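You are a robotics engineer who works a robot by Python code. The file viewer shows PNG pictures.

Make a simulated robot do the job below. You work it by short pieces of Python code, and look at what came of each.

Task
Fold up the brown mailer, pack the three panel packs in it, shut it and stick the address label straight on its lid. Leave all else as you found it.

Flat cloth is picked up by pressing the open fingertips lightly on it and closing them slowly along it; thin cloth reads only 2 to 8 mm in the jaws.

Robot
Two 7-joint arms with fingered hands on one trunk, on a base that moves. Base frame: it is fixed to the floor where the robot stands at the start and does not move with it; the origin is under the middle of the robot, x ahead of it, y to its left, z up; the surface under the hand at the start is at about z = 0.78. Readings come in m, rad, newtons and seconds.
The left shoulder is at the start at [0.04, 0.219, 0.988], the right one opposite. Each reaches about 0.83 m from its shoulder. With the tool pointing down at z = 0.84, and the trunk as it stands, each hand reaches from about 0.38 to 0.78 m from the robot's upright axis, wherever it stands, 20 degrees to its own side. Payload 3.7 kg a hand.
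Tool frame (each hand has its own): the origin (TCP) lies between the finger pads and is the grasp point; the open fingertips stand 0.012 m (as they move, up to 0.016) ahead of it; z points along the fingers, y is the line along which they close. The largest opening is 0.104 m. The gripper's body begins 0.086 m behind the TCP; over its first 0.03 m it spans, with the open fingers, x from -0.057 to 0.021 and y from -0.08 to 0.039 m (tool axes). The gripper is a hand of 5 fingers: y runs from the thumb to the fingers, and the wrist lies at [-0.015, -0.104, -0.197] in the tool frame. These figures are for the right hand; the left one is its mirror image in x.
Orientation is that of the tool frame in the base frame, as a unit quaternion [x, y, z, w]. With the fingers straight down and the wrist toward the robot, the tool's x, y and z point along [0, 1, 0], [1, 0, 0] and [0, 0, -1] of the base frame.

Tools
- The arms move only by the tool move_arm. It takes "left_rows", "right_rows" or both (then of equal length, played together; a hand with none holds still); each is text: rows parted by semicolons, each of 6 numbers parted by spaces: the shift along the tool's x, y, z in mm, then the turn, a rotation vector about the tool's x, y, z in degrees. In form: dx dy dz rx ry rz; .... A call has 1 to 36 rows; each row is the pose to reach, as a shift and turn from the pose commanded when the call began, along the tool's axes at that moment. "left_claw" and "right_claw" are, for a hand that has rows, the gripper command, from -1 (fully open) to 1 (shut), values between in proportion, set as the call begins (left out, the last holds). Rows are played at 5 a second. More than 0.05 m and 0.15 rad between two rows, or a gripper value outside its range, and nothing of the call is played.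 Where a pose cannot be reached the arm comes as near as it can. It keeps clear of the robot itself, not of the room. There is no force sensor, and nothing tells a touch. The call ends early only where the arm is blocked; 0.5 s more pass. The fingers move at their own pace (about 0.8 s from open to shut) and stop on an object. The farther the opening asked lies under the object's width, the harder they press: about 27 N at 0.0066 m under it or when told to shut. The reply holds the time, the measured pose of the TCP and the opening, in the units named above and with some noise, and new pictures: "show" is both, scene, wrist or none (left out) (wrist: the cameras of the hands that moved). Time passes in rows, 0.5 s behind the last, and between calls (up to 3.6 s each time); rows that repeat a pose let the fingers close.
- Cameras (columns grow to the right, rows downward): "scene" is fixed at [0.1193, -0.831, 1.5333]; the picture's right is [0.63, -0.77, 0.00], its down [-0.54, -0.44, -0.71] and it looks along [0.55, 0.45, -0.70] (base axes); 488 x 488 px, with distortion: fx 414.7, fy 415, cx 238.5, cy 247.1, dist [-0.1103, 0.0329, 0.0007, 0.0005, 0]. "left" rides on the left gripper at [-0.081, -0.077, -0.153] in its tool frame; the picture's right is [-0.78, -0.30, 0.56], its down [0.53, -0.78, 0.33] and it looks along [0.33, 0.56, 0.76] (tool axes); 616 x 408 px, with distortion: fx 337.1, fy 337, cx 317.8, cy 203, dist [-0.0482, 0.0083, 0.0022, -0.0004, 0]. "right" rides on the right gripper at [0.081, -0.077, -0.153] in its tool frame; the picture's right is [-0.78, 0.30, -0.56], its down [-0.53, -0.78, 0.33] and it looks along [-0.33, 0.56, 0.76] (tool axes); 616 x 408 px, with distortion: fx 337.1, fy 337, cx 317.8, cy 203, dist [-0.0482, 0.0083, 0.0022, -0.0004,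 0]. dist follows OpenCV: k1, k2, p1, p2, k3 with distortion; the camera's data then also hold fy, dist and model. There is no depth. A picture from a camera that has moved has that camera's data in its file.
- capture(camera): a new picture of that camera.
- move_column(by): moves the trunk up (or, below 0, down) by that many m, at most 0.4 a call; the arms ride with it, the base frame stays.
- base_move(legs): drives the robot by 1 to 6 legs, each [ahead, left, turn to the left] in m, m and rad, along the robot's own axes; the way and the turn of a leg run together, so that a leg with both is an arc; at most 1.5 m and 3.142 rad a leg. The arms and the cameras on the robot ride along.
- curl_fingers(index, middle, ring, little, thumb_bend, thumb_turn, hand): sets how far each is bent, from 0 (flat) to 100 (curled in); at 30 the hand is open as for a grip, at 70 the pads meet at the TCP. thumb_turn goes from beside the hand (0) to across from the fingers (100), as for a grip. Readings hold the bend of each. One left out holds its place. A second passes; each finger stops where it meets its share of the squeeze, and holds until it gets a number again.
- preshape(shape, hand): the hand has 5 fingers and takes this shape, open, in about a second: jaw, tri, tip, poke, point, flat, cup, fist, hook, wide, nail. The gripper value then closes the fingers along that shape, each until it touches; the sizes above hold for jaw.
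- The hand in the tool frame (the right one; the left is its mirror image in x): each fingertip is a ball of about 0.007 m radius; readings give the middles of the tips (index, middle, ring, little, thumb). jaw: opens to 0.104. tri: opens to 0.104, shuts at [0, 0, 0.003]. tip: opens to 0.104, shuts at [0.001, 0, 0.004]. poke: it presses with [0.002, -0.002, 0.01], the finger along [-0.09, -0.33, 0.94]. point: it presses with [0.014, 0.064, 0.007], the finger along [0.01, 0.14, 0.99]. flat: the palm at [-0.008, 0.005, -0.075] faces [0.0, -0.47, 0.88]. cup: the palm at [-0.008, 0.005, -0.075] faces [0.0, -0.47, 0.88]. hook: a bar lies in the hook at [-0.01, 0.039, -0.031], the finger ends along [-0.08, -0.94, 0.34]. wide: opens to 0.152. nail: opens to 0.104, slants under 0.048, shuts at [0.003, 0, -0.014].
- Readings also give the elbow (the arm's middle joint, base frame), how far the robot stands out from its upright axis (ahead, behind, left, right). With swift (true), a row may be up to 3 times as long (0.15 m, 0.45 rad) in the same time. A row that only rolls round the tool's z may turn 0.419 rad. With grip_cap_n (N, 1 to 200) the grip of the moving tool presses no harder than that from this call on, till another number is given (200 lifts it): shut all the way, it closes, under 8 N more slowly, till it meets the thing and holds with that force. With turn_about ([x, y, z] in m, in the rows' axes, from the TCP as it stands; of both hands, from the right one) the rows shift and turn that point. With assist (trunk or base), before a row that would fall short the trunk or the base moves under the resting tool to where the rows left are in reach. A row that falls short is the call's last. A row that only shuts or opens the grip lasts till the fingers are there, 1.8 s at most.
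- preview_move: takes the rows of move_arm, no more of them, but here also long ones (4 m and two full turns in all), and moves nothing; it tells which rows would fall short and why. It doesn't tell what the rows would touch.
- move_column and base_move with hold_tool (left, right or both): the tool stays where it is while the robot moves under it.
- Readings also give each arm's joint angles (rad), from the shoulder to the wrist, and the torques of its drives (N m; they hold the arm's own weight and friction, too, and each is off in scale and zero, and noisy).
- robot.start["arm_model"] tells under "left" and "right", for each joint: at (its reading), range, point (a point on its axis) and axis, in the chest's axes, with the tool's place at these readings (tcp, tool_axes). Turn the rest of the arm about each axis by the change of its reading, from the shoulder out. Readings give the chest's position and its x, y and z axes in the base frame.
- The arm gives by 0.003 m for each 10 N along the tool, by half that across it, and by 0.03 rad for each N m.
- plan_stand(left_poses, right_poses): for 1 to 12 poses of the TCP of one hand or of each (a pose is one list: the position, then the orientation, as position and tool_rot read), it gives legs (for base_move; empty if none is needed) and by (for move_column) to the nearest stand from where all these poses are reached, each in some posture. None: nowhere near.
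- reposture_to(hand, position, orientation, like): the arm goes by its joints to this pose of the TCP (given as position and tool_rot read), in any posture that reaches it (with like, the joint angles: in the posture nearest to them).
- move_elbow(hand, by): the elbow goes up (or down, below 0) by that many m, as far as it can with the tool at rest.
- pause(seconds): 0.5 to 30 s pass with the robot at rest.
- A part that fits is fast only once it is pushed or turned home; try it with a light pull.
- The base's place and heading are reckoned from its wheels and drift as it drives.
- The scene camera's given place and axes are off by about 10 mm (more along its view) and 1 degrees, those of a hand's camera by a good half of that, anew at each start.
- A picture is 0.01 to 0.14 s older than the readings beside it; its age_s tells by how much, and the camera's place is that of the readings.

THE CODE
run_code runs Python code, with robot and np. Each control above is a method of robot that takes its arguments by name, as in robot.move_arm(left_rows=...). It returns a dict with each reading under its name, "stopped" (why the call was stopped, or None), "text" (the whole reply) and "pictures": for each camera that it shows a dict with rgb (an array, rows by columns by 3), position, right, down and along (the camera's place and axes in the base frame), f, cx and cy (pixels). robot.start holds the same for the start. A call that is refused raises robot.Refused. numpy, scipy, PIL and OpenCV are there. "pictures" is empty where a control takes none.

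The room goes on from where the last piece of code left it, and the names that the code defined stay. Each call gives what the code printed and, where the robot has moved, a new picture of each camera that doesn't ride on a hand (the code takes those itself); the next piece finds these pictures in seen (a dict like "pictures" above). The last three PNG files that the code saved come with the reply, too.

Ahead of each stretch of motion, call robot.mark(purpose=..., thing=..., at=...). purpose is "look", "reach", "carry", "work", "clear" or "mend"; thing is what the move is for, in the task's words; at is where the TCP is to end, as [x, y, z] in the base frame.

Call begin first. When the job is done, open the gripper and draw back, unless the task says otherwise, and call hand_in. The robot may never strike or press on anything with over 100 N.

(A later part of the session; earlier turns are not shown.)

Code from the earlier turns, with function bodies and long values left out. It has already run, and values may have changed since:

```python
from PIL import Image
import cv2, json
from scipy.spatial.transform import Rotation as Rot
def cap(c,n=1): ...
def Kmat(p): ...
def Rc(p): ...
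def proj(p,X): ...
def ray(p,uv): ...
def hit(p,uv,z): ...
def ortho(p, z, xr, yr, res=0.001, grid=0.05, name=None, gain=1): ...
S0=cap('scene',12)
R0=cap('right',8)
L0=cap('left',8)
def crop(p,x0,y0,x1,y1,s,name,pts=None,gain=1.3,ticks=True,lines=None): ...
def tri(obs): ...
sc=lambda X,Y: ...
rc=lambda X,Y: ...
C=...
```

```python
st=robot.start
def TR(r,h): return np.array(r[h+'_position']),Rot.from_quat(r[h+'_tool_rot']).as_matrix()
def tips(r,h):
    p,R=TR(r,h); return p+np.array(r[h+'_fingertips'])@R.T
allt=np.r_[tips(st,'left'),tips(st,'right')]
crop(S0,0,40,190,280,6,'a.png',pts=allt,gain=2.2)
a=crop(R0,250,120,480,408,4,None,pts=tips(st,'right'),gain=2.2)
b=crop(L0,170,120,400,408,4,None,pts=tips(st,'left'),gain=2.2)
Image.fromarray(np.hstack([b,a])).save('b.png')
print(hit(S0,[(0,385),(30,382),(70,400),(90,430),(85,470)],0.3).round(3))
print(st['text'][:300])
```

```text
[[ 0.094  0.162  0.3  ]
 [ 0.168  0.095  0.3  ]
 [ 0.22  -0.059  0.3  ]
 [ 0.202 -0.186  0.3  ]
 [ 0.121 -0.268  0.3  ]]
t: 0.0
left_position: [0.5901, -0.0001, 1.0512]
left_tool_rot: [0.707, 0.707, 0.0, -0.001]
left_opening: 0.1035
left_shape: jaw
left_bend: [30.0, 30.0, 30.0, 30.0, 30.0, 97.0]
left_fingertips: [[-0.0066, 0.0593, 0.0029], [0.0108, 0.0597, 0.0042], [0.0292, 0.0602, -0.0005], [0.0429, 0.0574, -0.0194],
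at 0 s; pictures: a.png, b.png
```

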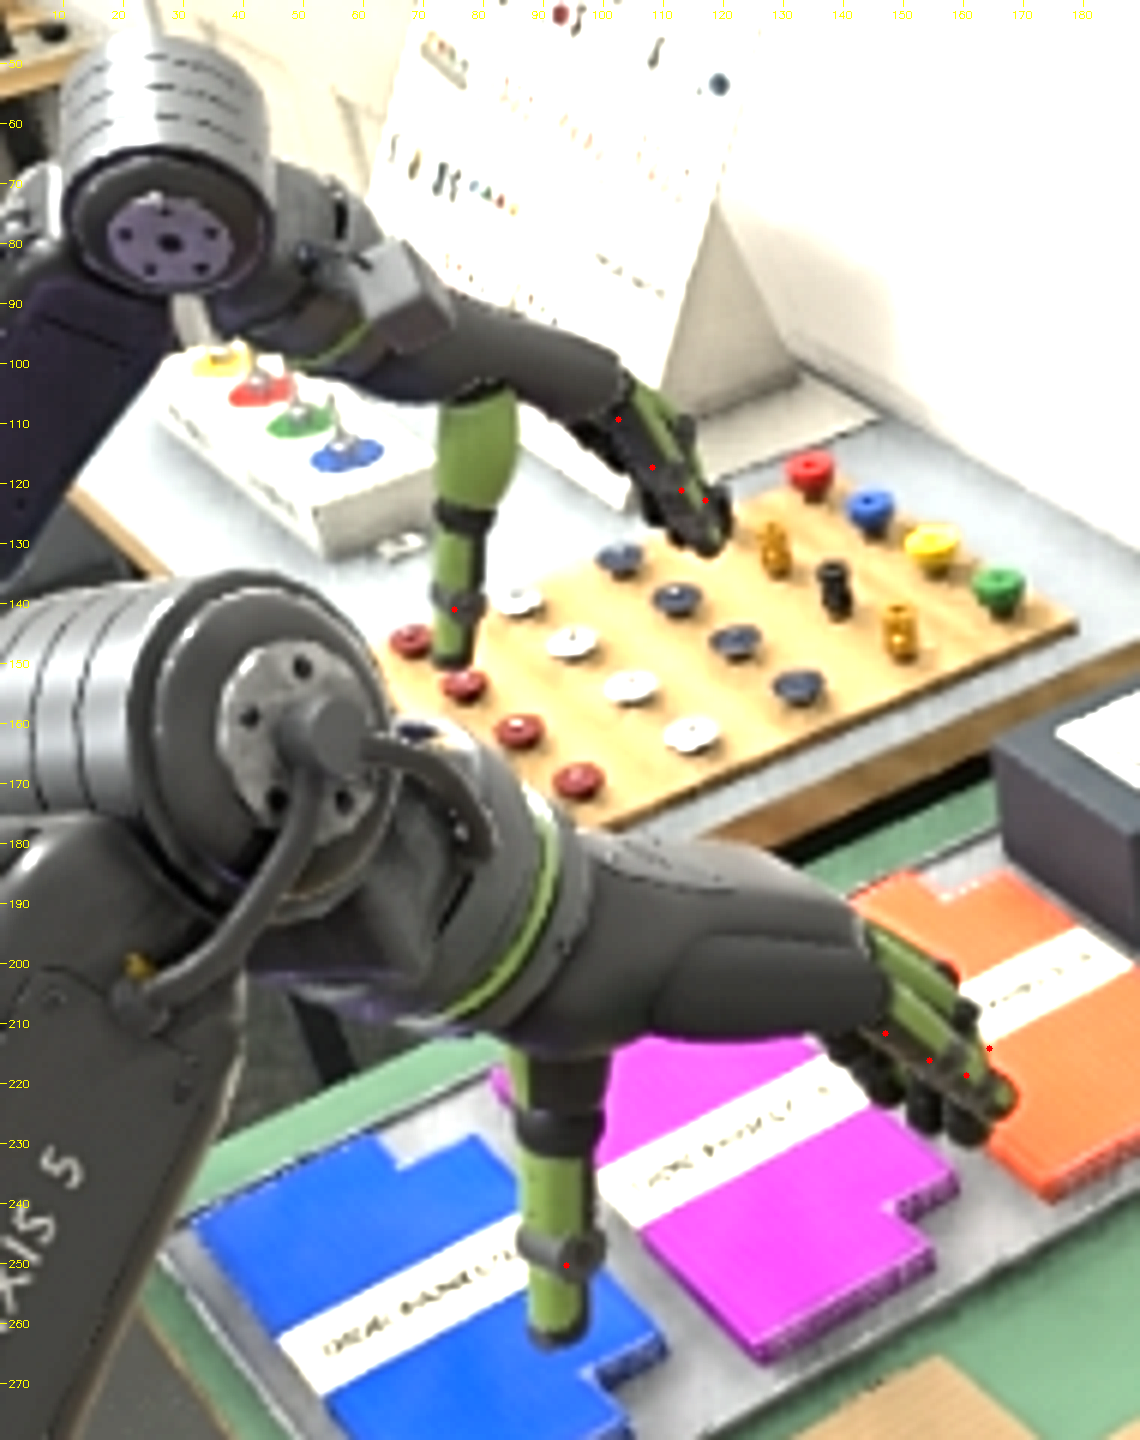

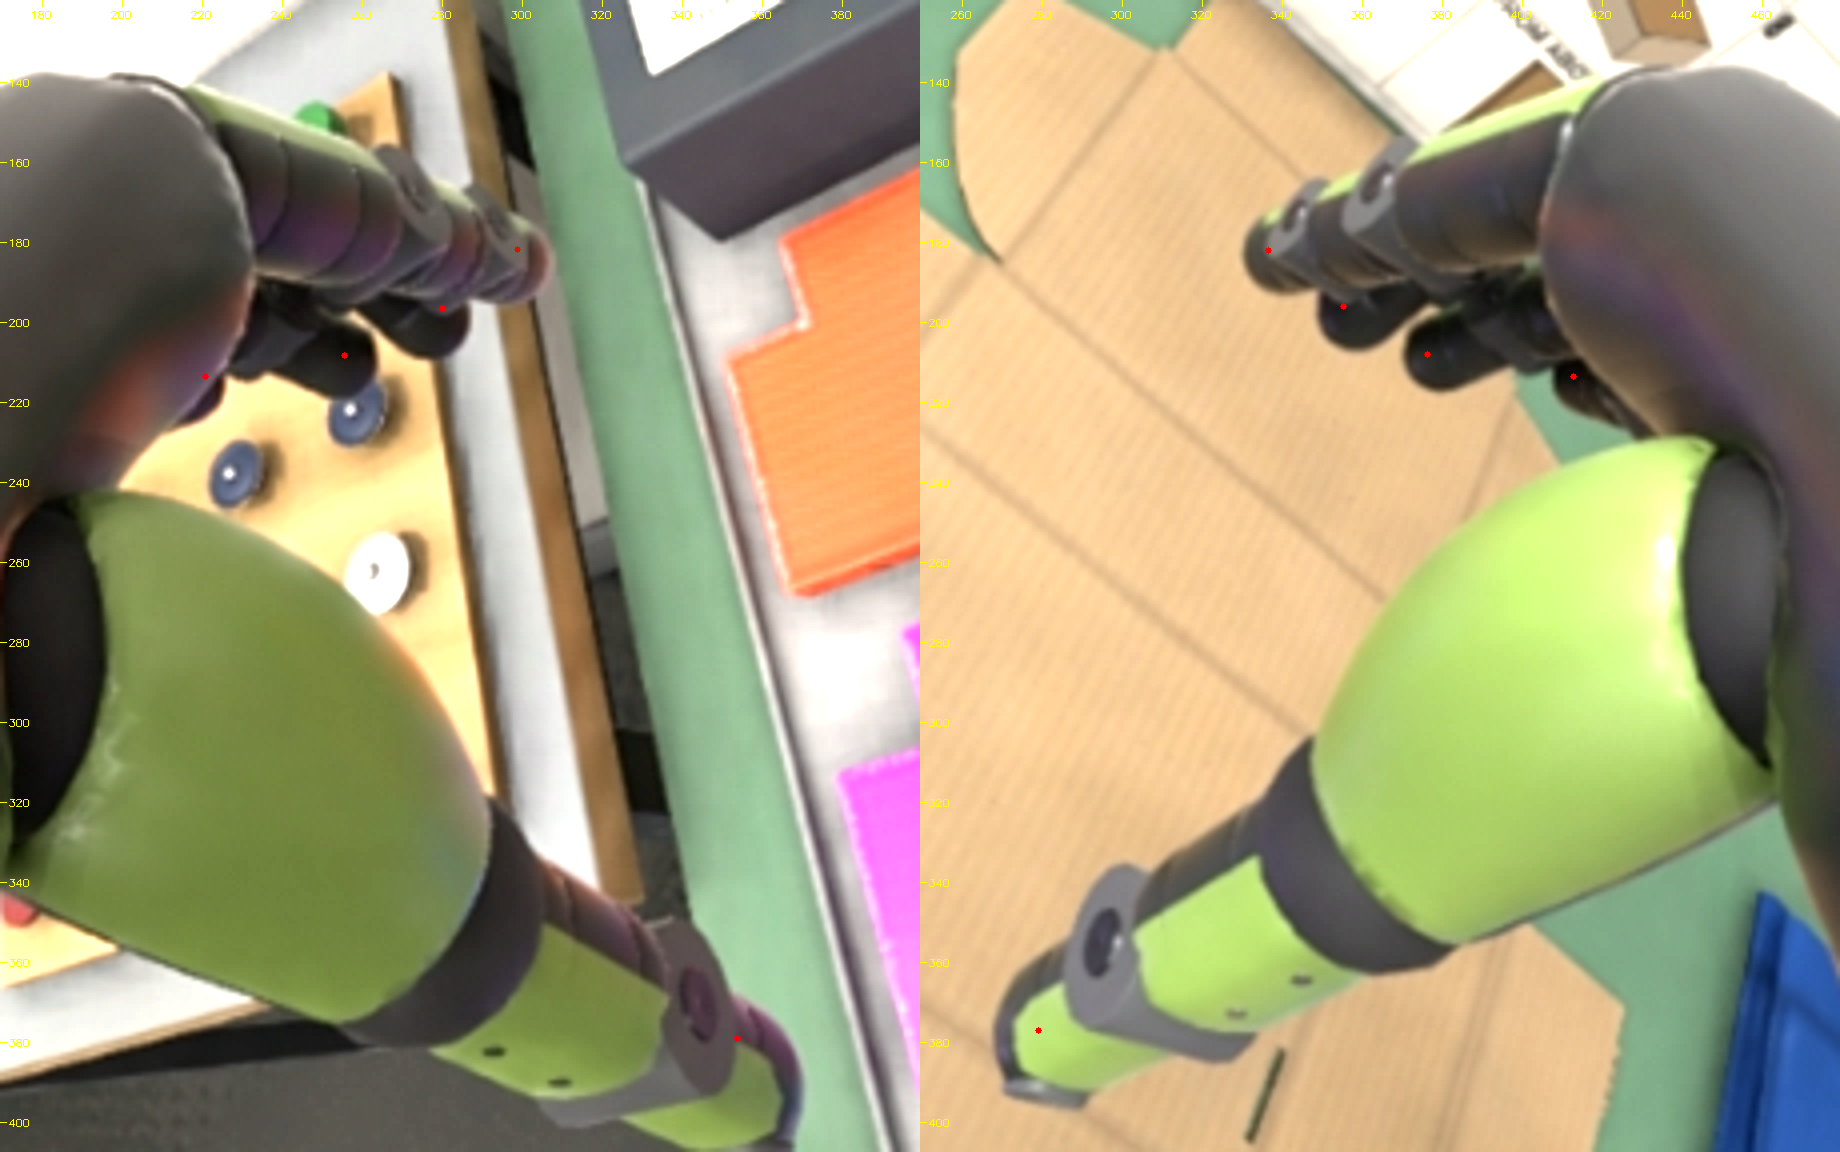

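```python
crop(S0,20,140,270,315,6,'a.png',gain=1.5)
crop(L0,300,10,616,408,3.2,'b.png',gain=1.5)
crop(R0,0,0,300,250,4,'c.png',gain=1.5)
```

```text
at 0 s; pictures: a.png, b.png, c.png
```

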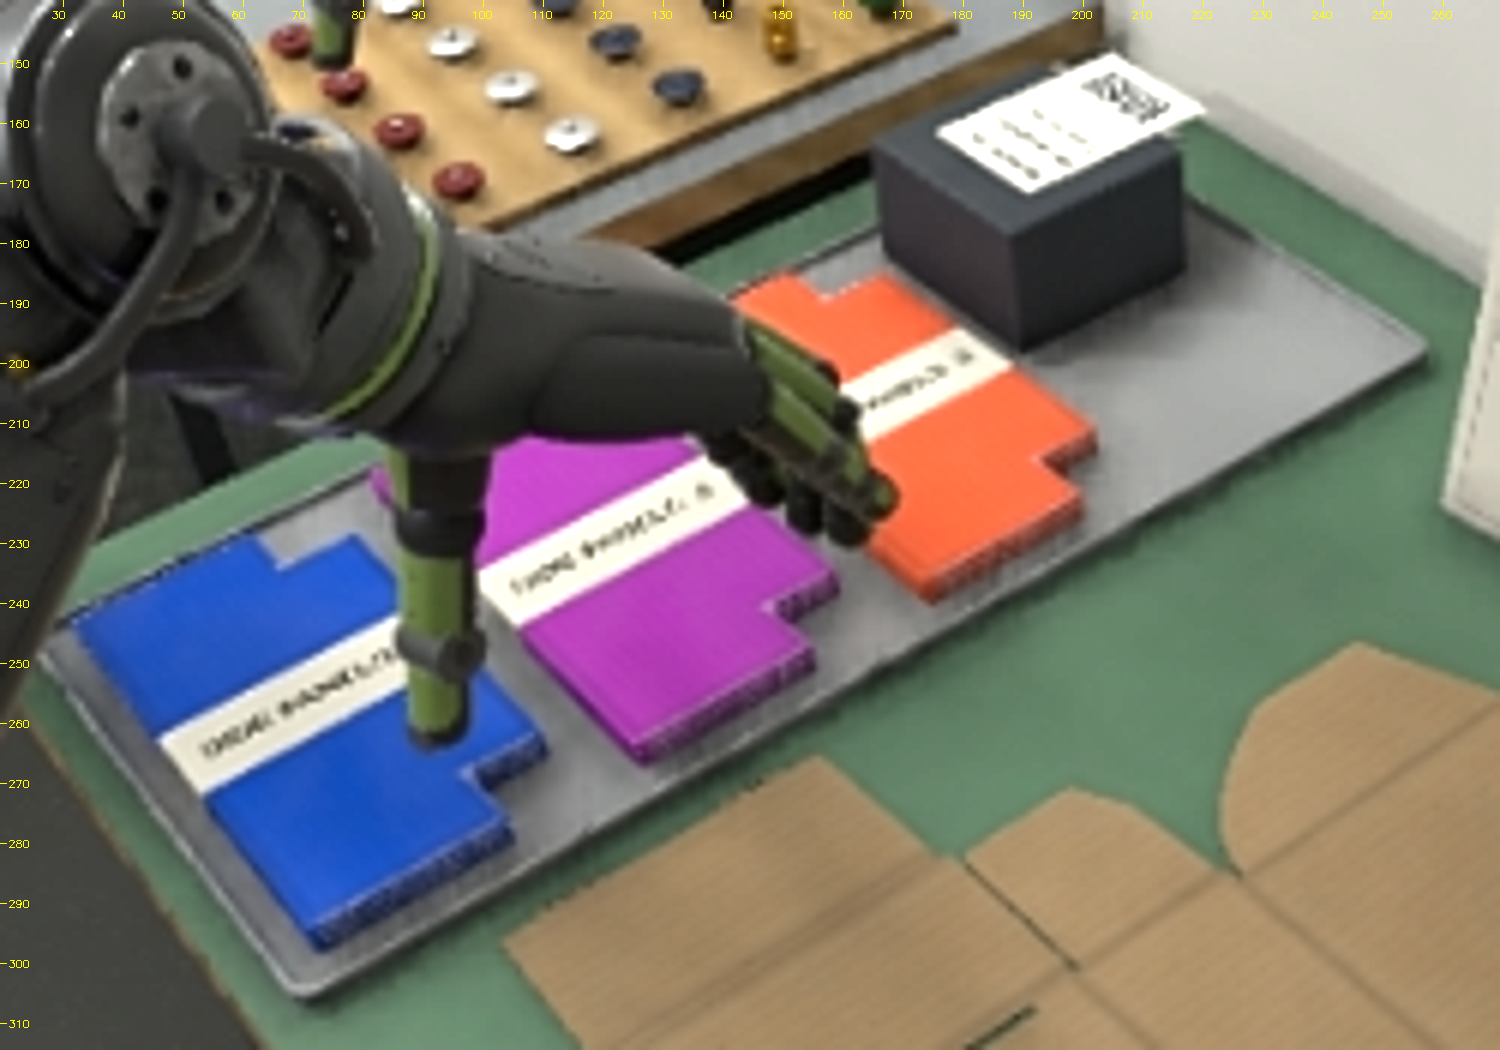

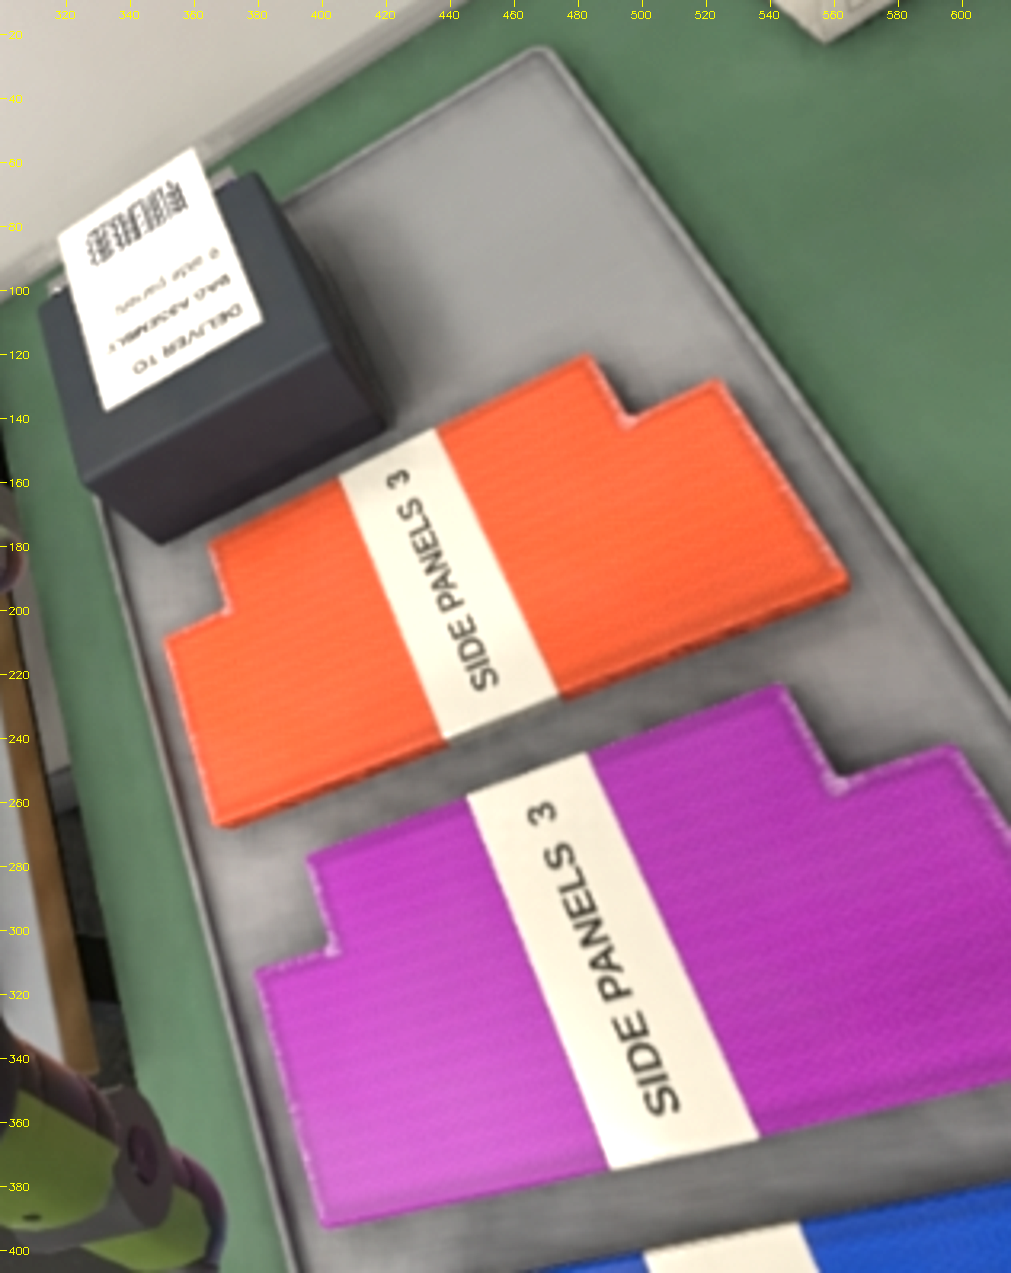

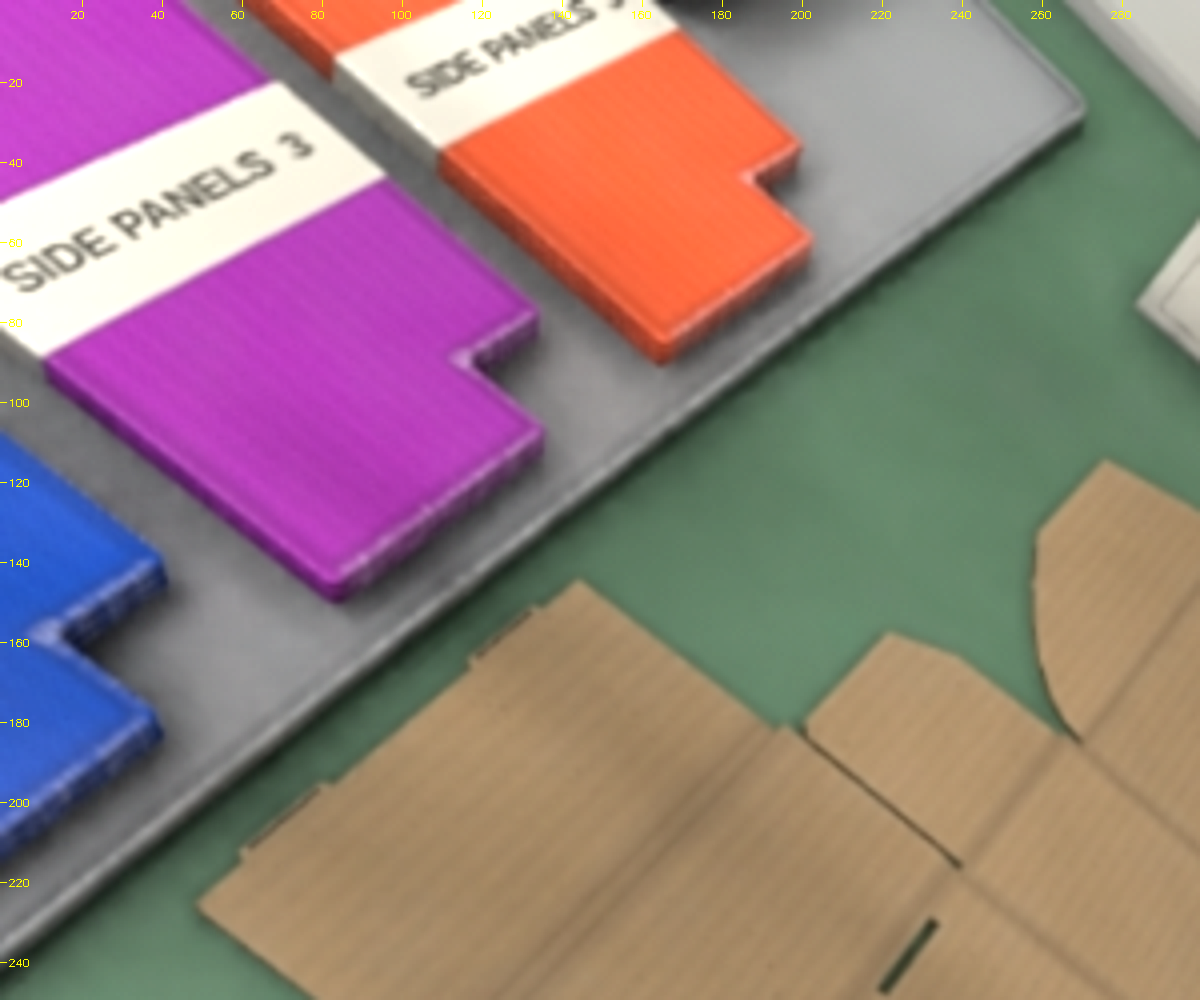

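```python
from scipy.optimize import least_squares
s2=lambda X,Y:(20+X/6-.5,140+Y/6-.5)
l2=lambda X,Y:(300+X/3.2-.5,10+Y/3.2-.5)
r2=lambda X,Y:(X/4-.5,Y/4-.5)
OBS={}
for k,(a,b) in C.items():
    if k.startswith('sR'): continue
    OBS[k]=[('S0',sc(*a)),('R0',rc(*b))]
OBS['sR1']=[('S0',sc(728,963)),('R0',rc(1088,1098))]; OBS['sR2']=[('S0',sc(796,903)),('R0',rc(1119,1016))]
blank=list(OBS.keys())
E={'labNL':((936,132),(106,410),None),'labNR':((1029,193),(263,322),None),'labFR':((1208,111),(194,147),None),'labFL':((1116,53),(57,237),None),
'blkNL':((872,148),(82,484),None),'blkNR':((1015,232),(330,343),None),'blkNRb':((1022,350),(389,428),None),
'obFL':((958,327),(339,476),None),'obFR':((1011,368),(436,428),(680,29)),'obNR':(None,(559,692),(441,148)),'obNL':(None,(443,735),(336,56)),
'oFR':((1097,424),(590,354),(802,141)),'oMR':((1082,490),(720,380),(812,236)),'oNR':((930,582),(850,573),(661,340)),'oFL':((884,273),(208,542),None),'oML':((788,272),(163,638),None),
'pbFL':((700,455),(467,795),(279,80)),'pbFR':(None,(586,752),(387,176)),'pbNR':((522,626),(760,1136),(45,357)),'pbNL':((476,574),(611,1169),None),
'pFR':((838,571),(782,683),(540,310)),'pMR':((815,648),(957,744),(543,426)),'pNR':((640,748),None,(335,582)),'sign':((1441,505),(825,43),(1136,303)),'tray':((1430,346),(543,46),(1087,105))}
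for k,(a,b,c) in E.items():
    OBS[k]=[(n,f(*q)) for n,f,q in (('S0',s2,a),('L0',l2,b),('R0',r2,c)) if q]
PIC={'S0':S0,'L0':L0,'R0':R0}; CAM={'S0':'scene','L0':'left','R0':'right'}
TJ=np.array([[0.006,0.059,0.003],[-0.011,0.059,0.004],[-0.028,0.06,0],[-0.043,0.057,-0.019],[0,-0.06,0.002]])
def W(r,h,q):
    p,R=TR(r,h); q=np.array(q,float).copy()
    if h=='left': q[...,0]*=-1
    return p+q@R.T
KN=[('S0',(92.7,258.8),W(st,'right',TJ[4]),1.0),('S0',(164.5,222),W(st,'right',TJ[0]),1.2),('S0',(160.8,226),W(st,'right',TJ[1]),1.2),('S0',(74.5,147.5),W(st,'left',TJ[4]),1.0),('S0',(117.5,128.5),W(st,'left',TJ[0]),1.2),
('R0',(339.5,183.5),W(st,'right',TJ[0]),1.5),('R0',(358,198),W(st,'right',TJ[1]),1.5),('R0',(379.5,207.5),W(st,'right',TJ[2]),1.5),('R0',(281,377),W(st,'right',TJ[4]),2),
('L0',(297.5,185.5),W(st,'left',TJ[0]),1.5),('L0',(277,199.5),W(st,'left',TJ[1]),1.5),('L0',(254,209.5),W(st,'left',TJ[2]),1.5),('L0',(357,390),W(st,'left',TJ[4]),3)]
def corr(p,c):
    q=dict(p); R=Rc(p); R2=Rot.from_rotvec(c[:3]).as_matrix()@R
    q['position']=p['position']+c[3:]@R; q['right'],q['down'],q['along']=R2
    return q
names=list(OBS); X0=np.array([tri([(PIC[n],uv) for n,uv in OBS[k]])[0] for k in names])
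cams=['scene','left','right']
def res(x):
    cc={c:x[6*i:6*i+6] for i,c in enumerate(cams)}; X=x[19:].reshape(-1,3)
    Q={n:corr(PIC[n],cc[CAM[n]]) for n in PIC}; r=[]
    for i,k in enumerate(names):
        for n,uv in OBS[k]: r+=list((proj(Q[n],X[i])[0]-uv)/0.5)
        if k in ('bLN','bLF','s1','s2','s3','s4','sR1','sR2','lidhL','lidfL'): r.append((X[i,2]-x[18])/0.0007)
    for n,uv,Xk,s in KN: r+=list((proj(Q[n],Xk)[0]-uv)/s)
    r+=list(cc['scene']/np.array([.012,.012,.012,.008,.008,.014]))
    for c in ('left','right'): r+=list(cc[c]/np.array([.007,.007,.007,.004,.004,.006]))
    return np.array(r)
sol=least_squares(res,np.r_[np.zeros(18),0.78,X0.ravel()],loss='soft_l1')
CC={c:sol.x[6*i:6*i+6] for i,c in enumerate(cams)}
print({c:v.round(4) for c,v in CC.items()},sol.x[18],sol.cost,len(sol.fun))
cov=np.linalg.inv(sol.jac.T@sol.jac); print(np.sqrt(np.diag(cov))[:19].round(4))
PT=dict(zip(names,sol.x[19:].reshape(-1,3)))
for k in names: print(k,PT[k].round(4))
```

```text
{'scene': array([-0.0206, -0.0034, -0.0016, -0.0092, -0.0021,  0.016 ]), 'left': array([ 0.0008, -0.0146,  0.0068, -0.0024, -0.0016,  0.0059]), 'right': array([-0.0037,  0.0023,  0.0027, -0.0016, -0.    , -0.0033])} 0.7890871615942043 41.56215386153742 262
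[0.0038 0.0047 0.0043 0.0052 0.0033 0.0058 0.0048 0.0073 0.0039 0.0017
 0.0012 0.0019 0.0041 0.0041 0.003  0.0011 0.0011 0.0014 0.0038]
LinF [ 0.5494 -0.2053  0.7871]
LinN [ 0.4006 -0.1843  0.7855]
LoutN [ 0.3813 -0.2644  0.7871]
LoutF [ 0.5449 -0.2883  0.7867]
bLN [ 0.3691 -0.3437  0.7889]
bLF [ 0.5329 -0.3671  0.7891]
s1 [ 0.3918 -0.3508  0.7893]
s2 [ 0.4243 -0.3558  0.7892]
s3 [ 0.476  -0.363   0.7892]
s4 [ 0.5091 -0.3677  0.7891]
feL1 [ 0.3228 -0.2602  0.7889]
feL2 [ 0.3071 -0.2835  0.7856]
fL [ 0.2956 -0.3333  0.7891]
beL1 [ 0.6013 -0.3001  0.7886]
beL2 [ 0.6069 -0.3275  0.7925]
lidhL [ 0.6081 -0.3857  0.7892]
dL1 [ 0.7423 -0.3361  0.7886]
dL2 [ 0.6833 -0.3287  0.7885]
lidfL [ 0.7609 -0.4092  0.789 ]
RinF [ 0.4644 -0.7918  0.787 ]
sR1 [ 0.3547 -0.6089  0.789 ]
sR2 [ 0.3874 -0.6137  0.789 ]
labNL [0.8351 0.0063 0.8662]
labNR [ 0.8247 -0.0675  0.8647]
labFR [ 0.9371 -0.0844  0.8644]
labFL [ 0.9505 -0.0085  0.8633]
blkNL [0.8156 0.032  0.8584]
blkNR [ 0.7974 -0.0841  0.8628]
blkNRb [ 0.7943 -0.0851  0.7966]
obFL [ 0.7806 -0.0573  0.8069]
obFR [ 0.7754 -0.1003  0.8049]
obNR [ 0.6542 -0.0824  0.8042]
obNL [ 0.6608 -0.0397  0.8045]
oFR [ 0.7648 -0.1624  0.8066]
oMR [ 0.7259 -0.1896  0.8057]
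oNR [ 0.6415 -0.178   0.8046]
oFL [0.7904 0.006  0.8058]
oML [0.7598 0.0429 0.8073]
pbFL [ 0.6368 -0.0367  0.8059]
pbFR [ 0.6313 -0.0788  0.8036]
pbNR [ 0.509  -0.0613  0.8031]
pbNL [ 0.5153 -0.0189  0.8056]
pFR [ 0.6213 -0.1417  0.8034]
pMR [ 0.5816 -0.169   0.8041]
pNR [ 0.497  -0.1564  0.8006]
sign [ 0.8389 -0.31    0.7884]
tray [ 0.9247 -0.2374  0.7957]
at 0 s; pictures: none, as the robot has not moved
```

```python
S0c=corr(S0,CC['scene']); R0c=corr(R0,CC['right']); L0c=corr(L0,CC['left'])
ZB=0.789
bRN,bRF=hit(S0c,[sc(686,1013),sc(1005,727)],ZB)
cen=(PT['bLN']+PT['bLF']+bRN+bRF)/4
d=(PT['bLN']+PT['bLF'])-(bRN+bRF); yaw=np.arctan2(d[1],d[0])-np.pi/2
print(cen,np.degrees(yaw),np.linalg.norm(d)/2,np.linalg.norm(PT['bLN']-PT['bLF']),np.linalg.norm(bRN-bRF))
def Rz(a): return Rot.from_rotvec([0,0,a]).as_matrix()
def ortho2(p,o,yaw,z,ur,vr,res=0.0005,grid=0.05,name=None,gain=1.5):
    us=np.arange(ur[1],ur[0],-res); vs=np.arange(vr[1],vr[0],-res)
    UU,VV=np.meshgrid(us,vs,indexing='ij')
    Xw=np.c_[UU.ravel(),VV.ravel(),np.full(UU.size,z)]@Rz(yaw).T+o
    uv=proj(p,Xw).reshape(UU.shape+(2,)).astype(np.float32)
    a=cv2.remap(p['rgb'],uv[...,0],uv[...,1],cv2.INTER_CUBIC)
    a=np.clip(a.astype(float)*gain,0,255).astype(np.uint8)
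    for x in np.arange(np.ceil(ur[0]/grid)*grid,ur[1],grid):
        r=int(round((ur[1]-x)/res)); cv2.putText(a,f'{x*1000:.0f}',(0,r+4),0,0.4,(255,255,0),1)
        for y in np.arange(np.ceil(vr[0]/grid)*grid,vr[1],grid):
            c=int(round((vr[1]-y)/res)); cv2.drawMarker(a,(c,r),(0,255,255),0,5,1)
    for y in np.arange(np.ceil(vr[0]/grid)*grid,vr[1],grid):
        c=int(round((vr[1]-y)/res)); cv2.putText(a,f'{y*1000:.0f}',(c-12,12),0,0.4,(255,255,0),1)
    if name: Image.fromarray(a).save(name)
    return a
ortho2(S0c,cen,yaw,0,(-0.22,0.45),(-0.42,0.38),name='a.png')
for k in names: print(k,((PT[k]-cen)@Rz(yaw)*1000).round(0),end='; ')
```

```text
[ 0.4318185  -0.48811379  0.78900113] -8.236833360741965 0.26819278712352124 0.1654512430474775 0.16507585749128187
LinF [ 76. 297.  -2.]; LinN [-74. 296.  -3.]; LoutN [-82. 214.  -2.]; LoutF [ 83. 214.  -2.]; bLN [-83. 134.  -0.]; bLF [ 83. 134.   0.]; s1 [-59. 130.   0.]; s2 [-26. 130.   0.]; s3 [ 26. 130.   0.]; s4 [ 59. 130.   0.]; feL1 [-141.  210.   -0.]; feL2 [-153.  185.   -3.]; fL [-157.  134.    0.]; beL1 [141. 210.  -0.]; beL2 [150. 184.   4.]; lidhL [160. 127.   0.]; dL1 [285. 195.  -0.]; dL2 [226. 194.  -1.]; lidfL [314. 125.  -0.]; RinF [  76. -296.   -2.]; sR1 [ -59. -131.   -0.]; sR2 [ -26. -131.    0.]; labNL [328. 547.  77.]; labNR [329. 473.  76.]; labFR [442. 472.  75.]; labFL [445. 549.  74.]; blkNL [305. 570.  69.]; blkNR [304. 452.  74.]; blkNRb [301. 451.   8.]; obFL [283. 476.  18.]; obFR [284. 433.  16.]; obNR [162. 433.  15.]; obNL [162. 477.  16.]; oFR [283. 370.  18.]; oMR [248. 338.  17.]; oNR [163. 337.  16.]; oFL [284. 540.  17.]; oML [249. 573.  18.]; pbFL [138. 476.  17.]; pbFR [139. 434.  15.]; pbNR [ 15. 433.  14.]; pbNL [ 15. 476.  17.]; pFR [138. 370.  14.]; pMR [102. 337.  15.]; pNR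 [ 17. 338.  12.]; sign [377. 235.  -1.]; tray [452. 319.   7.];
at 0 s; pictures: a.png
```

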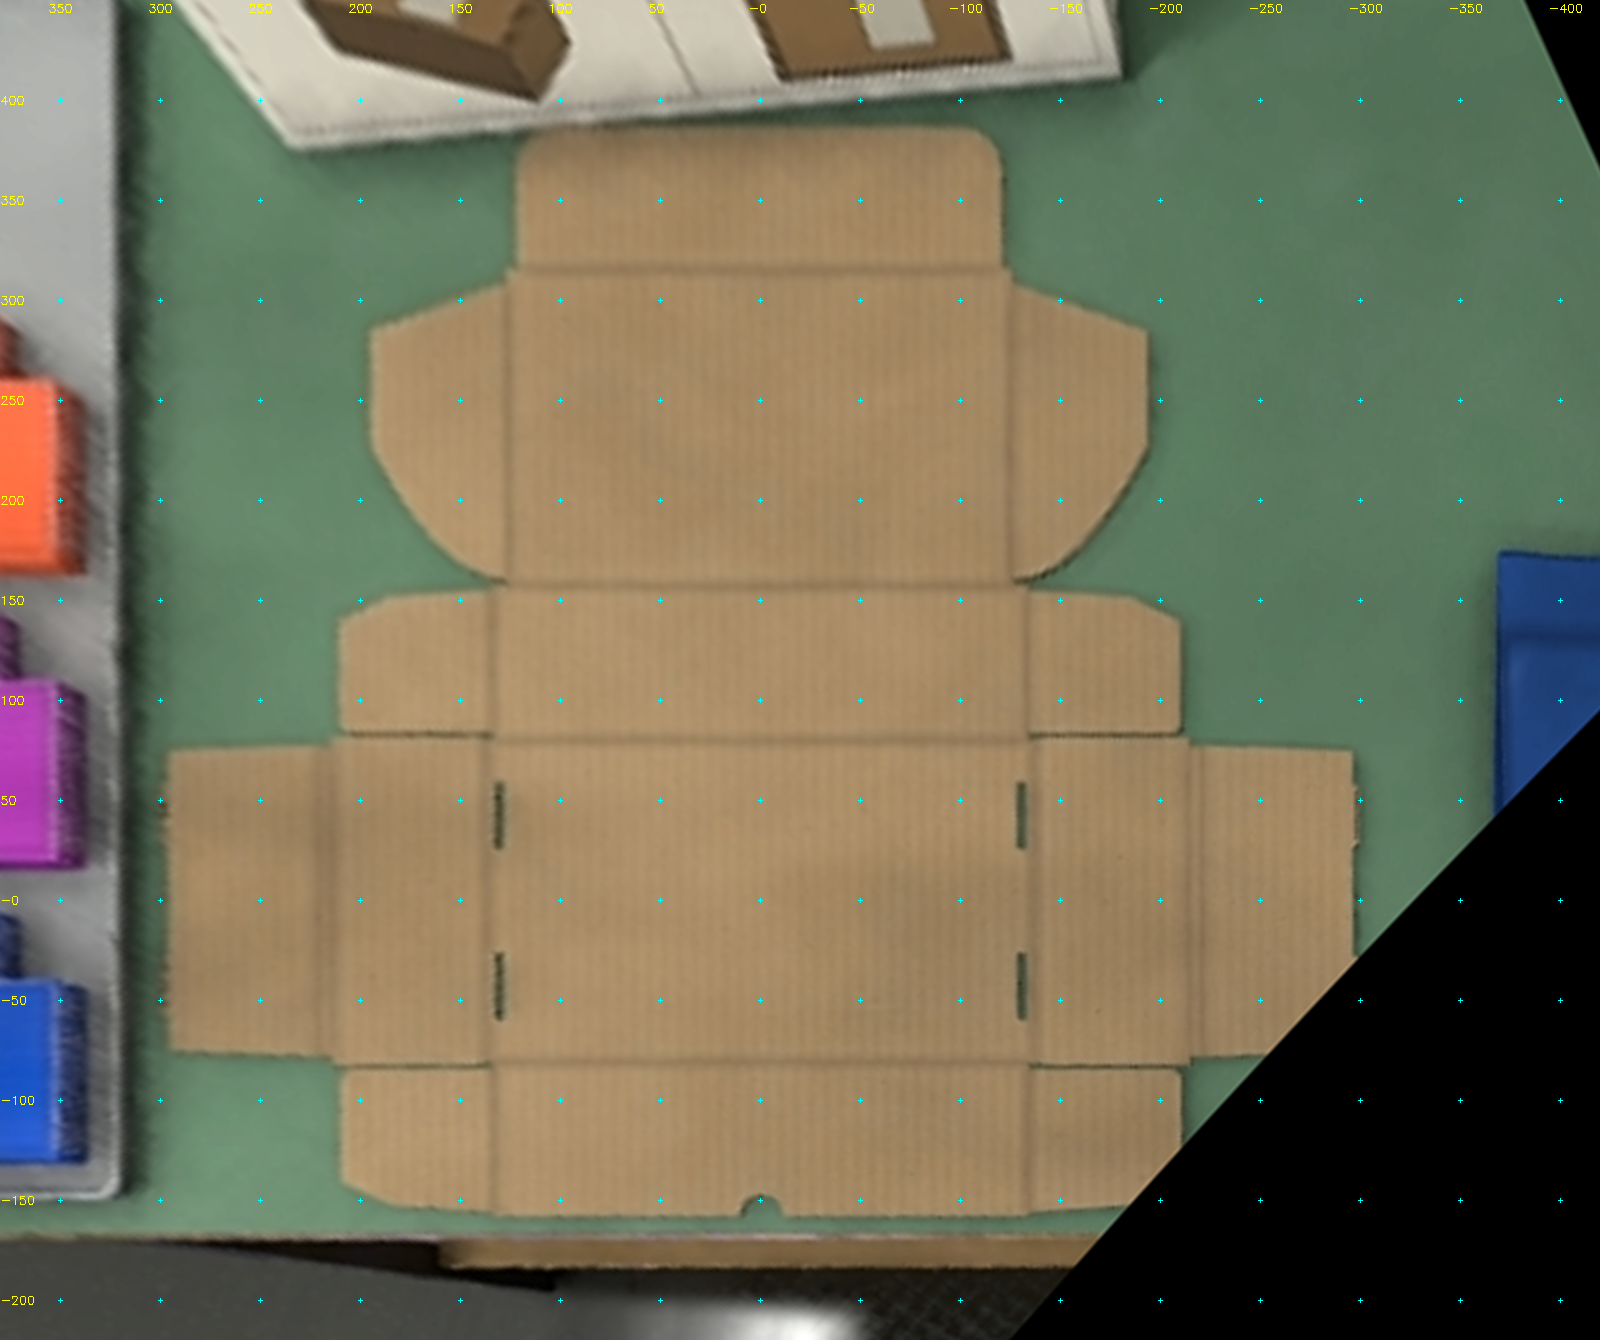

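```python
AM=st['arm_model']
def rotm(a,t):
    a=np.asarray(a,float); a=a/np.linalg.norm(a); K=np.array([[0,-a[2],a[1]],[a[2],0,-a[0]],[-a[1],a[0],0]])
    return np.eye(3)+np.sin(t)*K+(1-np.cos(t))*K@K
def fk(h,q):
    m=AM[h]; R=np.eye(3); t=np.zeros(3); pts=[]; ax=[]
    for i in range(7):
        p=np.array(m['point'][i]); a=np.array(m['axis'][i])
        pts.append(R@p+t); ax.append(R@a)
        Ri=rotm(a,q[i]-m['at'][i]); t=R@(p-Ri@p)+t; R=R@Ri
    return R@np.array(m['tcp'])+t, R@np.array(m['tool_axes']).T, np.array(pts), np.array(ax)
def ik(h,p,R,q0,it=80,mar=0.05):
    q=np.array(q0,float); rg=np.array(AM[h]['range'])
    for k in range(it):
        pp,RR,pts,ax=fk(h,q)
        e=np.r_[p-pp,0.3*Rot.from_matrix(R@RR.T).as_rotvec()]
        if np.linalg.norm(e)<2e-4: break
        J=np.r_[np.cross(ax,pp-pts).T,0.3*ax.T]
        w=np.ones(7)
        for _ in range(2):
            Jw=J*w; dq=w*(Jw.T@np.linalg.solve(Jw@Jw.T+4e-4*np.eye(6),e))
            w[((q<=rg[:,0]+mar+1e-6)&(dq<0))|((q>=rg[:,1]-mar-1e-6)&(dq>0))]=0
        dq*=min(1,0.3/max(1e-9,np.abs(dq).max()))
        q=np.clip(q+dq,rg[:,0]+mar,rg[:,1]-mar)
    return q,np.linalg.norm(e)
# tool orientation in box axes: yaw = heading of tool y, pitch>0 tips the tool z toward the heading, roll about the heading (right hand sense; mirrored for left)
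def ori(yaw,pitch=0,roll=0,h='right'):
    R0_=np.array([[0,1,0],[1,0,0],[0,0,-1.]]).T
    s=1 if h=='right' else -1
    return Rz(np.radians(yaw))@rotm([0,1,0],-np.radians(pitch))@rotm([1,0,0],s*np.radians(roll))@R0_
print(ori(0,20).round(2))
def test(h,pb,R,u0,dz):
    ch=np.array([u0,0,0.987+dz-ZB]); best=None
    q0=np.array([0.3,0.9,0.2,1.8,1.5,-1.3,0.4]) if h=='right' else np.array([0.3,0.9,-0.2,1.8,-1.5,1.3,-0.4])
    q,e=ik(h,np.array(pb)-ch,R,AM['right']['at'] if h=='right' else AM['left']['at'])
    return q.round(2),round(e,4),(fk(h,q)[2][3]+ch).round(2)
T=[('right',(-0.14,-0.06,0.02),ori(20,20)),('right',(-0.03,-0.06,0.08),ori(20,20)),('right',(0,-0.28,0.02),ori(90,20)),('right',(0,-0.12,0.17),ori(90,20)),('right',(0,-0.13,0.03),ori(90,0)),
('right',(0.30,-0.13,0.02),ori(0,-10)),('right',(0.25,-0.18,0.02),ori(90,25)),('right',(0.2,-0.15,0.02),ori(45,30)),('right',(0.05,-0.13,0.25),ori(0,10)),('left',(0,0.08,0.01),ori(-80,0,0,'left')),('left',(0,0.28,0.02),ori(-90,20,0,'left')),('left',(0.22,0.455,0.02),ori(0,0,0,'left')),('left',(-0.07,0.455,0.02),ori(0,0,0,'left')),('left',(0,0,0.02),ori(0,0,0,'left'))]
for u0,dz in((-0.47,0),(-0.47,0.12)):
    print(u0,dz)
    for t in T: print(t[0],t[1],*test(*t,u0,dz))
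```

```text
[[ 0.    0.94  0.34]
 [ 1.    0.    0.  ]
 [ 0.    0.34 -0.94]]
-0.47 0
right (-0.14, -0.06, 0.02) [-1.1   2.52  1.07  2.46  0.68 -1.13  1.8 ] 0.0817 [-0.19 -0.39  0.31]
right (-0.03, -0.06, 0.08) [-0.87  2.52  0.95  2.37  0.7  -0.97  1.81] 0.0 [-0.22 -0.39  0.36]
right (0, -0.28, 0.02) [-1.1   2.05  0.85  1.47  2.81 -1.17 -1.65] 0.024 [-0.28 -0.49  0.26]
right (0, -0.12, 0.17) [-1.05  2.3   1.18  1.54  2.79 -1.07 -1.17] 0.0002 [-0.23 -0.44  0.31]
right (0, -0.13, 0.03) [-1.1   2.42  0.97  1.63  2.51 -0.9  -1.1 ] 0.0 [-0.2  -0.41  0.3 ]
right (0.3, -0.13, 0.02) [-1.1   2.52  0.92  1.39  1.62 -0.68  0.82] 0.1701 [-0.19 -0.39  0.31]
right (0.25, -0.18, 0.02) [-1.1   2.52  0.89  1.19  2.81 -0.88 -1.41] 0.1817 [-0.19 -0.39  0.31]
right (0.2, -0.15, 0.02) [-1.1   2.49  0.77  1.49  2.81 -0.12 -0.89] 0.1102 [-0.19 -0.4   0.3 ]
right (0.05, -0.13, 0.25) [-0.72  2.52  1.21  1.77  1.53 -1.23  1.14] 0.0001 [-0.25 -0.39  0.4 ]
left (0, 0.08, 0.01) [ 0.98  0.48 -0.67  1.72  1.38 -1.6  -0.46] 0.0002 [-0.18  0.36  0.05]
left (0, 0.28, 0.02) [ 0.8   0.78 -0.27  1.36  1.86 -1.79 -1.16] 0.0001 [-0.25  0.44  0.05]
left (0.22, 0.455, 0.02) [ 1.39  0.58 -0.65  0.5   0.92 -1.17 -0.26] 0.0001 [-0.16  0.39  0.17]
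left (-0.07, 0.455, 0.02) [ 0.71  1.8  -0.78  2.02  1.47 -0.83  0.39] 0.0 [-0.46  0.53  0.25]
left (0, 0, 0.02) [ 1.17  0.23 -1.07  1.91  0.6  -1.92  1.22] 0.0 [-0.14  0.27  0.08]
-0.47 0.12
right (-0.14, -0.06, 0.02) [-1.1   2.52  0.49  2.46 -0.06 -0.93  2.24] 0.085 [-0.19 -0.4   0.42]
right (-0.03, -0.06, 0.08) [-1.1   2.52  0.73  2.36  0.22 -0.96  2.04] 0.0295 [-0.19 -0.39  0.43]
right (0, -0.28, 0.02) [-1.1   2.03  0.62  1.62  2.81 -0.9  -1.81] 0.0741 [-0.29 -0.5   0.37]
right (0, -0.12, 0.17) [-1.1   2.28  0.96  1.69  2.81 -0.82 -1.37] 0.0213 [-0.23 -0.45  0.41]
right (0, -0.13, 0.03) [-1.1   2.52  0.6   1.72  2.81 -0.55 -1.48] 0.0283 [-0.19 -0.39  0.42]
right (0.3, -0.13, 0.02) [-1.1   2.52  0.74  1.52  1.44 -0.52  1.06] 0.2077 [-0.19 -0.39  0.43]
right (0.25, -0.18, 0.02) [-1.1   2.52  0.72  1.38  2.81 -0.64 -1.45] 0.2297 [-0.19 -0.39  0.43]
right (0.2, -0.15, 0.02) [-1.1   2.52  0.41  1.59  1.59  0.39  0.35] 0.1043 [-0.19 -0.4   0.42]
right (0.05, -0.13, 0.25) [-0.79  2.52  0.98  1.99  1.26 -1.03  1.46] 0.0 [-0.23 -0.39  0.5 ]
left (0, 0.08, 0.01) [ 0.8   0.53 -0.81  1.65  1.3  -1.34 -0.62] 0.0001 [-0.22  0.37  0.13]
left (0, 0.28, 0.02) [ 0.64  0.77 -0.38  1.23  1.84 -1.63 -1.44] 0.0 [-0.28  0.44  0.14]
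left (0.22, 0.455, 0.02) [ 1.26  0.52 -0.66  0.31  1.01 -0.91 -0.4 ] 0.0002 [-0.16  0.37  0.25]
left (-0.07, 0.455, 0.02) [ 0.14  1.74 -0.63  1.97  1.09 -0.48  0.68] 0.0001 [-0.42  0.54  0.36]
left (0, 0, 0.02) [ 0.9   0.26 -1.16  1.85  0.34 -1.71  1.2 ] 0.0 [-0.18  0.29  0.13]
at 0 s; pictures: none, as the robot has not moved
```

```python
q=np.array(AM['left']['at']); a=fk('left',q); b=fk('right',q); print(a[0],b[0],'\n',a[1].round(2),'\n',b[1].round(2))
rng=np.random.default_rng(0)
RG=np.array(AM['left']['range'])
def margin(q): return np.minimum(q-RG[:,0],RG[:,1]-q)
def allik(h,p,R,n=25):
    out=[]
    for i in range(n):
        q0=np.array([0.8,0.7,-0.6,1.5,1.3,-1.4,0])+rng.normal(size=7)*np.array([.6,.4,.6,.3,.7,.3,1.0])
        q,e=ik(h,p,R,np.clip(q0,RG[:,0]+.1,RG[:,1]-.1))
        if e<1e-3: out.append(q)
    return out
for u0,dz in((-0.47,0.0),(-0.47,0.08),(-0.47,0.16)):
    print(u0,dz); ch=np.array([u0,0,0.987+dz-ZB])
    for h,p,R in T:
        o=[q for q in allik(h,np.array(p)-ch,R,12) if q[5]<0 and q[1]<1.5]
        if not o: print(h,p,'none'); continue
        q=max(o,key=lambda q:margin(q).min()); print(h,p,q.round(2),margin(q).min().round(2),(fk(h,q)[2][3]+ch).round(2))
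```

```text
[0.5879 0.0035 0.0651] [5.88018782e-01 5.66112043e-04 6.50350411e-02] 
 [[ 0.  1.  0.]
 [ 1.  0. -0.]
 [-0.  0. -1.]] 
 [[ 0.  1.  0.]
 [ 1. -0. -0.]
 [-0.  0. -1.]]
-0.47 0.0
right (-0.14, -0.06, 0.02) none
right (-0.03, -0.06, 0.08) [ 0.77  0.3  -0.57  2.37  0.39 -1.84  0.59] 0.14 [-0.2  -0.3  -0.01]
right (0, -0.28, 0.02) [ 1.1   1.06 -0.96  1.35  2.28 -1.48 -1.34] 0.53 [-0.27 -0.49  0.13]
right (0, -0.12, 0.17) [ 1.54  0.83 -1.12  1.54  2.27 -1.3  -0.82] 0.59 [-0.2  -0.44  0.2 ]
right (0, -0.13, 0.03) [ 1.47  0.8  -1.33  1.63  1.96 -1.26 -0.79] 0.74 [-0.2  -0.43  0.18]
right (0.3, -0.13, 0.02) none
right (0.25, -0.18, 0.02) none
right (0.2, -0.15, 0.02) [ 1.12  0.67 -0.96  1.26  1.66 -0.67 -0.57] 1.07 [-0.19 -0.4   0.1 ]
right (0.05, -0.13, 0.25) [ 2.22  0.66 -1.66  1.77  1.4  -1.41  1.12] 0.6 [-0.22 -0.4   0.36]
left (0, 0.08, 0.01) [ 1.48  0.73 -1.42  1.72  1.79 -1.09 -0.47] 0.8 [-0.18  0.42  0.18]
left (0, 0.28, 0.02) [ 1.23  1.09 -1.15  1.36  2.36 -1.42 -1.38] 0.5 [-0.27  0.49  0.15]
left (0.22, 0.455, 0.02) [ 1.36  0.53 -0.38  0.5   0.69 -1.22 -0.31] 0.47 [-0.16  0.37  0.16]
left (-0.07, 0.455, 0.02) [-0.16  1.18  0.54  2.02  1.19 -1.43  0.23] 0.49 [-0.43  0.52  0.08]
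left (0, 0, 0.02) [ 1.55  0.34 -1.49  1.91  0.93 -1.63  1.52] 0.37 [-0.13  0.31  0.19]
-0.47 0.08
right (-0.14, -0.06, 0.02) none
right (-0.03, -0.06, 0.08) [ 0.28 -0.09 -0.32  2.36  0.02 -1.66  0.  ] 0.15 [-0.33 -0.18 -0.02]
right (0, -0.28, 0.02) [ 0.96  1.02 -0.98  1.28  2.26 -1.4  -1.5 ] 0.6 [-0.28 -0.48  0.19]
right (0, -0.12, 0.17) [ 1.26  0.84 -0.99  1.6   2.13 -1.26 -0.88] 0.73 [-0.21 -0.44  0.22]
right (0, -0.13, 0.03) [ 1.13  0.75 -1.1   1.62  1.73 -1.29 -0.83] 0.72 [-0.21 -0.42  0.18]
right (0.3, -0.13, 0.02) none
right (0.25, -0.18, 0.02) none
right (0.2, -0.15, 0.02) [ 0.93  0.58 -0.82  1.16  1.66 -0.64 -0.78] 0.98 [-0.2  -0.38  0.13]
right (0.05, -0.13, 0.25) [ 1.57  0.64 -1.06  1.93  0.96 -1.73  1.07] 0.28 [-0.17 -0.39  0.29]
left (0, 0.08, 0.01) [ 1.32  0.72 -1.45  1.69  1.69 -0.97 -0.53] 0.82 [-0.19  0.41  0.22]
left (0, 0.28, 0.02) [ 0.94  1.01 -0.94  1.29  2.23 -1.41 -1.48] 0.6 [-0.28  0.48  0.18]
left (0.22, 0.455, 0.02) [ 1.23  0.49 -0.23  0.45  0.61 -1.08 -0.38] 0.42 [-0.16  0.37  0.2 ]
left (-0.07, 0.455, 0.02) [-0.09  0.85  0.48  2.    0.94 -1.47  0.04] 0.51 [-0.43  0.47  0.07]
left (0, 0, 0.02) [ 1.53  0.33 -1.73  1.89  0.83 -1.45  1.66] 0.56 [-0.12  0.3   0.26]
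-0.47 0.16
right (-0.14, -0.06, 0.02) [-0.04  0.57 -0.86  2.43 -0.3  -1.17  0.75] 0.08 [-0.43 -0.38  0.08]
right (-0.03, -0.06, 0.08) [ 0.51  0.61 -0.93  2.27  0.11 -1.28  0.84] 0.24 [-0.29 -0.39  0.13]
right (0, -0.28, 0.02) [ 0.77  0.89 -0.82  1.14  2.12 -1.42 -1.63] 0.59 [-0.27 -0.45  0.22]
right (0, -0.12, 0.17) [ 1.    0.79 -0.85  1.61  1.98 -1.26 -0.97] 0.75 [-0.23 -0.43  0.24]
right (0, -0.13, 0.03) [ 1.08  0.75 -1.27  1.54  1.74 -1.1  -0.96] 0.9 [-0.21 -0.42  0.25]
right (0.3, -0.13, 0.02) none
right (0.25, -0.18, 0.02) none
right (0.2, -0.15, 0.02) [ 0.87  0.51 -0.87  0.97  1.9  -0.56 -1.12] 0.91 [-0.21 -0.36  0.18]
right (0.05, -0.13, 0.25) [ 1.6   0.74 -1.38  2.03  0.9  -1.5   1.25] 0.49 [-0.18 -0.42  0.37]
left (0, 0.08, 0.01) [ 1.01  0.65 -1.24  1.6   1.49 -1.   -0.63] 0.92 [-0.2   0.4   0.22]
left (0, 0.28, 0.02) [ 0.85  0.93 -0.99  1.15  2.22 -1.36 -1.66] 0.64 [-0.27  0.46  0.23]
left (0.22, 0.455, 0.02) none
left (-0.07, 0.455, 0.02) [-0.32  0.98  0.31  1.92  0.94 -1.06  0.14] 0.6 [-0.47  0.49  0.19]
left (0, 0, 0.02) [ 1.16  0.33 -1.57  1.8   0.52 -1.49  1.52] 0.52 [-0.15  0.3   0.24]
at 0 s; pictures: none, as the robot has not moved
```

```python
def best(h,p,R,u0,dz,v0=0,n=8):
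    ch=np.array([u0,v0,0.987+dz-ZB])
    o=[q for q in allik(h,np.array(p)-ch,R,n) if q[5]<0 and q[1]<1.55]
    if not o: return None
    q=max(o,key=lambda q:margin(q).min()); return q,margin(q).min(),fk(h,q)[2][3]+ch
for u0 in (-0.50,-0.54):
  for dz in (0,0.1):
    print(u0,dz)
    for p,R,n in [((-0.15,-0.1,0.02),ori(0,20),'f0'),((-0.15,-0.1,0.02),ori(30,20),'f30'),((-0.15,-0.1,0.02),ori(50,20),'f50'),((0.19,-0.16,0.02),ori(45,30),'b45'),((0.24,-0.18,0.02),ori(60,30),'b60'),((0.30,-0.15,0.02),ori(0,10),'far'),((0,-0.29,0.02),ori(90,20),'side')]:
        b=best('right',p,R,u0,dz)
        print('  ',n,None if b is None else (b[0].round(2),b[1].round(2),b[2].round(2)))
```

```text
-0.5 0
   f0 None
   f30 None
   f50 None
   b45 (array([ 1.19,  0.64, -1.05,  1.12,  1.82, -0.66, -0.71]), np.float64(1.04), array([-0.21, -0.39,  0.11]))
   b60 None
   far None
   side (array([ 1.32,  1.  , -1.25,  1.15,  2.39, -1.49, -1.46]), np.float64(0.47), array([-0.28, -0.47,  0.16]))
-0.5 0.1
   f0 None
   f30 None
   f50 (array([ 0.29,  1.04, -0.72,  2.42,  0.71, -0.74,  0.3 ]), np.float64(0.09), array([-0.4 , -0.48,  0.14]))
   b45 (array([ 0.87,  0.42, -0.54,  0.97,  1.53, -0.79, -0.96]), np.float64(0.82), array([-0.22, -0.34,  0.12]))
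   b60 None
   far None
   side (array([ 1.03,  0.91, -1.04,  1.05,  2.25, -1.47, -1.6 ]), np.float64(0.54), array([-0.28, -0.46,  0.2 ]))
-0.54 0
   f0 None
   f30 None
   f50 (array([ 0.35,  0.39, -0.12,  2.4 ,  0.96, -1.58, -0.08]), np.float64(0.11), array([-0.38, -0.34, -0.07]))
   b45 (array([ 1.16,  0.4 , -0.65,  0.8 ,  1.58, -0.88, -0.88]), np.float64(0.77), array([-0.22, -0.33,  0.09]))
   b60 None
   far None
   side (array([ 1.31,  0.82, -1.11,  0.88,  2.26, -1.62, -1.49]), np.float64(0.39), array([-0.28, -0.44,  0.15]))
-0.54 0.1
   f0 (array([ 0.32,  0.52, -0.92,  2.44, -0.27, -1.64,  0.97]), np.float64(0.07), array([-0.4 , -0.36,  0.03]))
   f30 (array([-0.07,  0.15, -0.17,  2.43,  0.37, -1.34, -0.16]), np.float64(0.09), array([-0.5 , -0.26, -0.02]))
   f50 (array([ 0.03,  0.07,  0.04,  2.3 ,  0.78, -1.54, -0.58]), np.float64(0.22), array([-0.47, -0.24, -0.02]))
   b45 (array([ 1.11,  0.36, -0.83,  0.58,  1.94, -0.74, -1.24]), np.float64(0.54), array([-0.22, -0.31,  0.18]))
   b60 None
   far None
   side (array([ 1.06,  0.7 , -0.83,  0.74,  2.02, -1.63, -1.65]), np.float64(0.37), array([-0.27, -0.41,  0.19]))
at 0 s; pictures: none, as the robot has not moved
```

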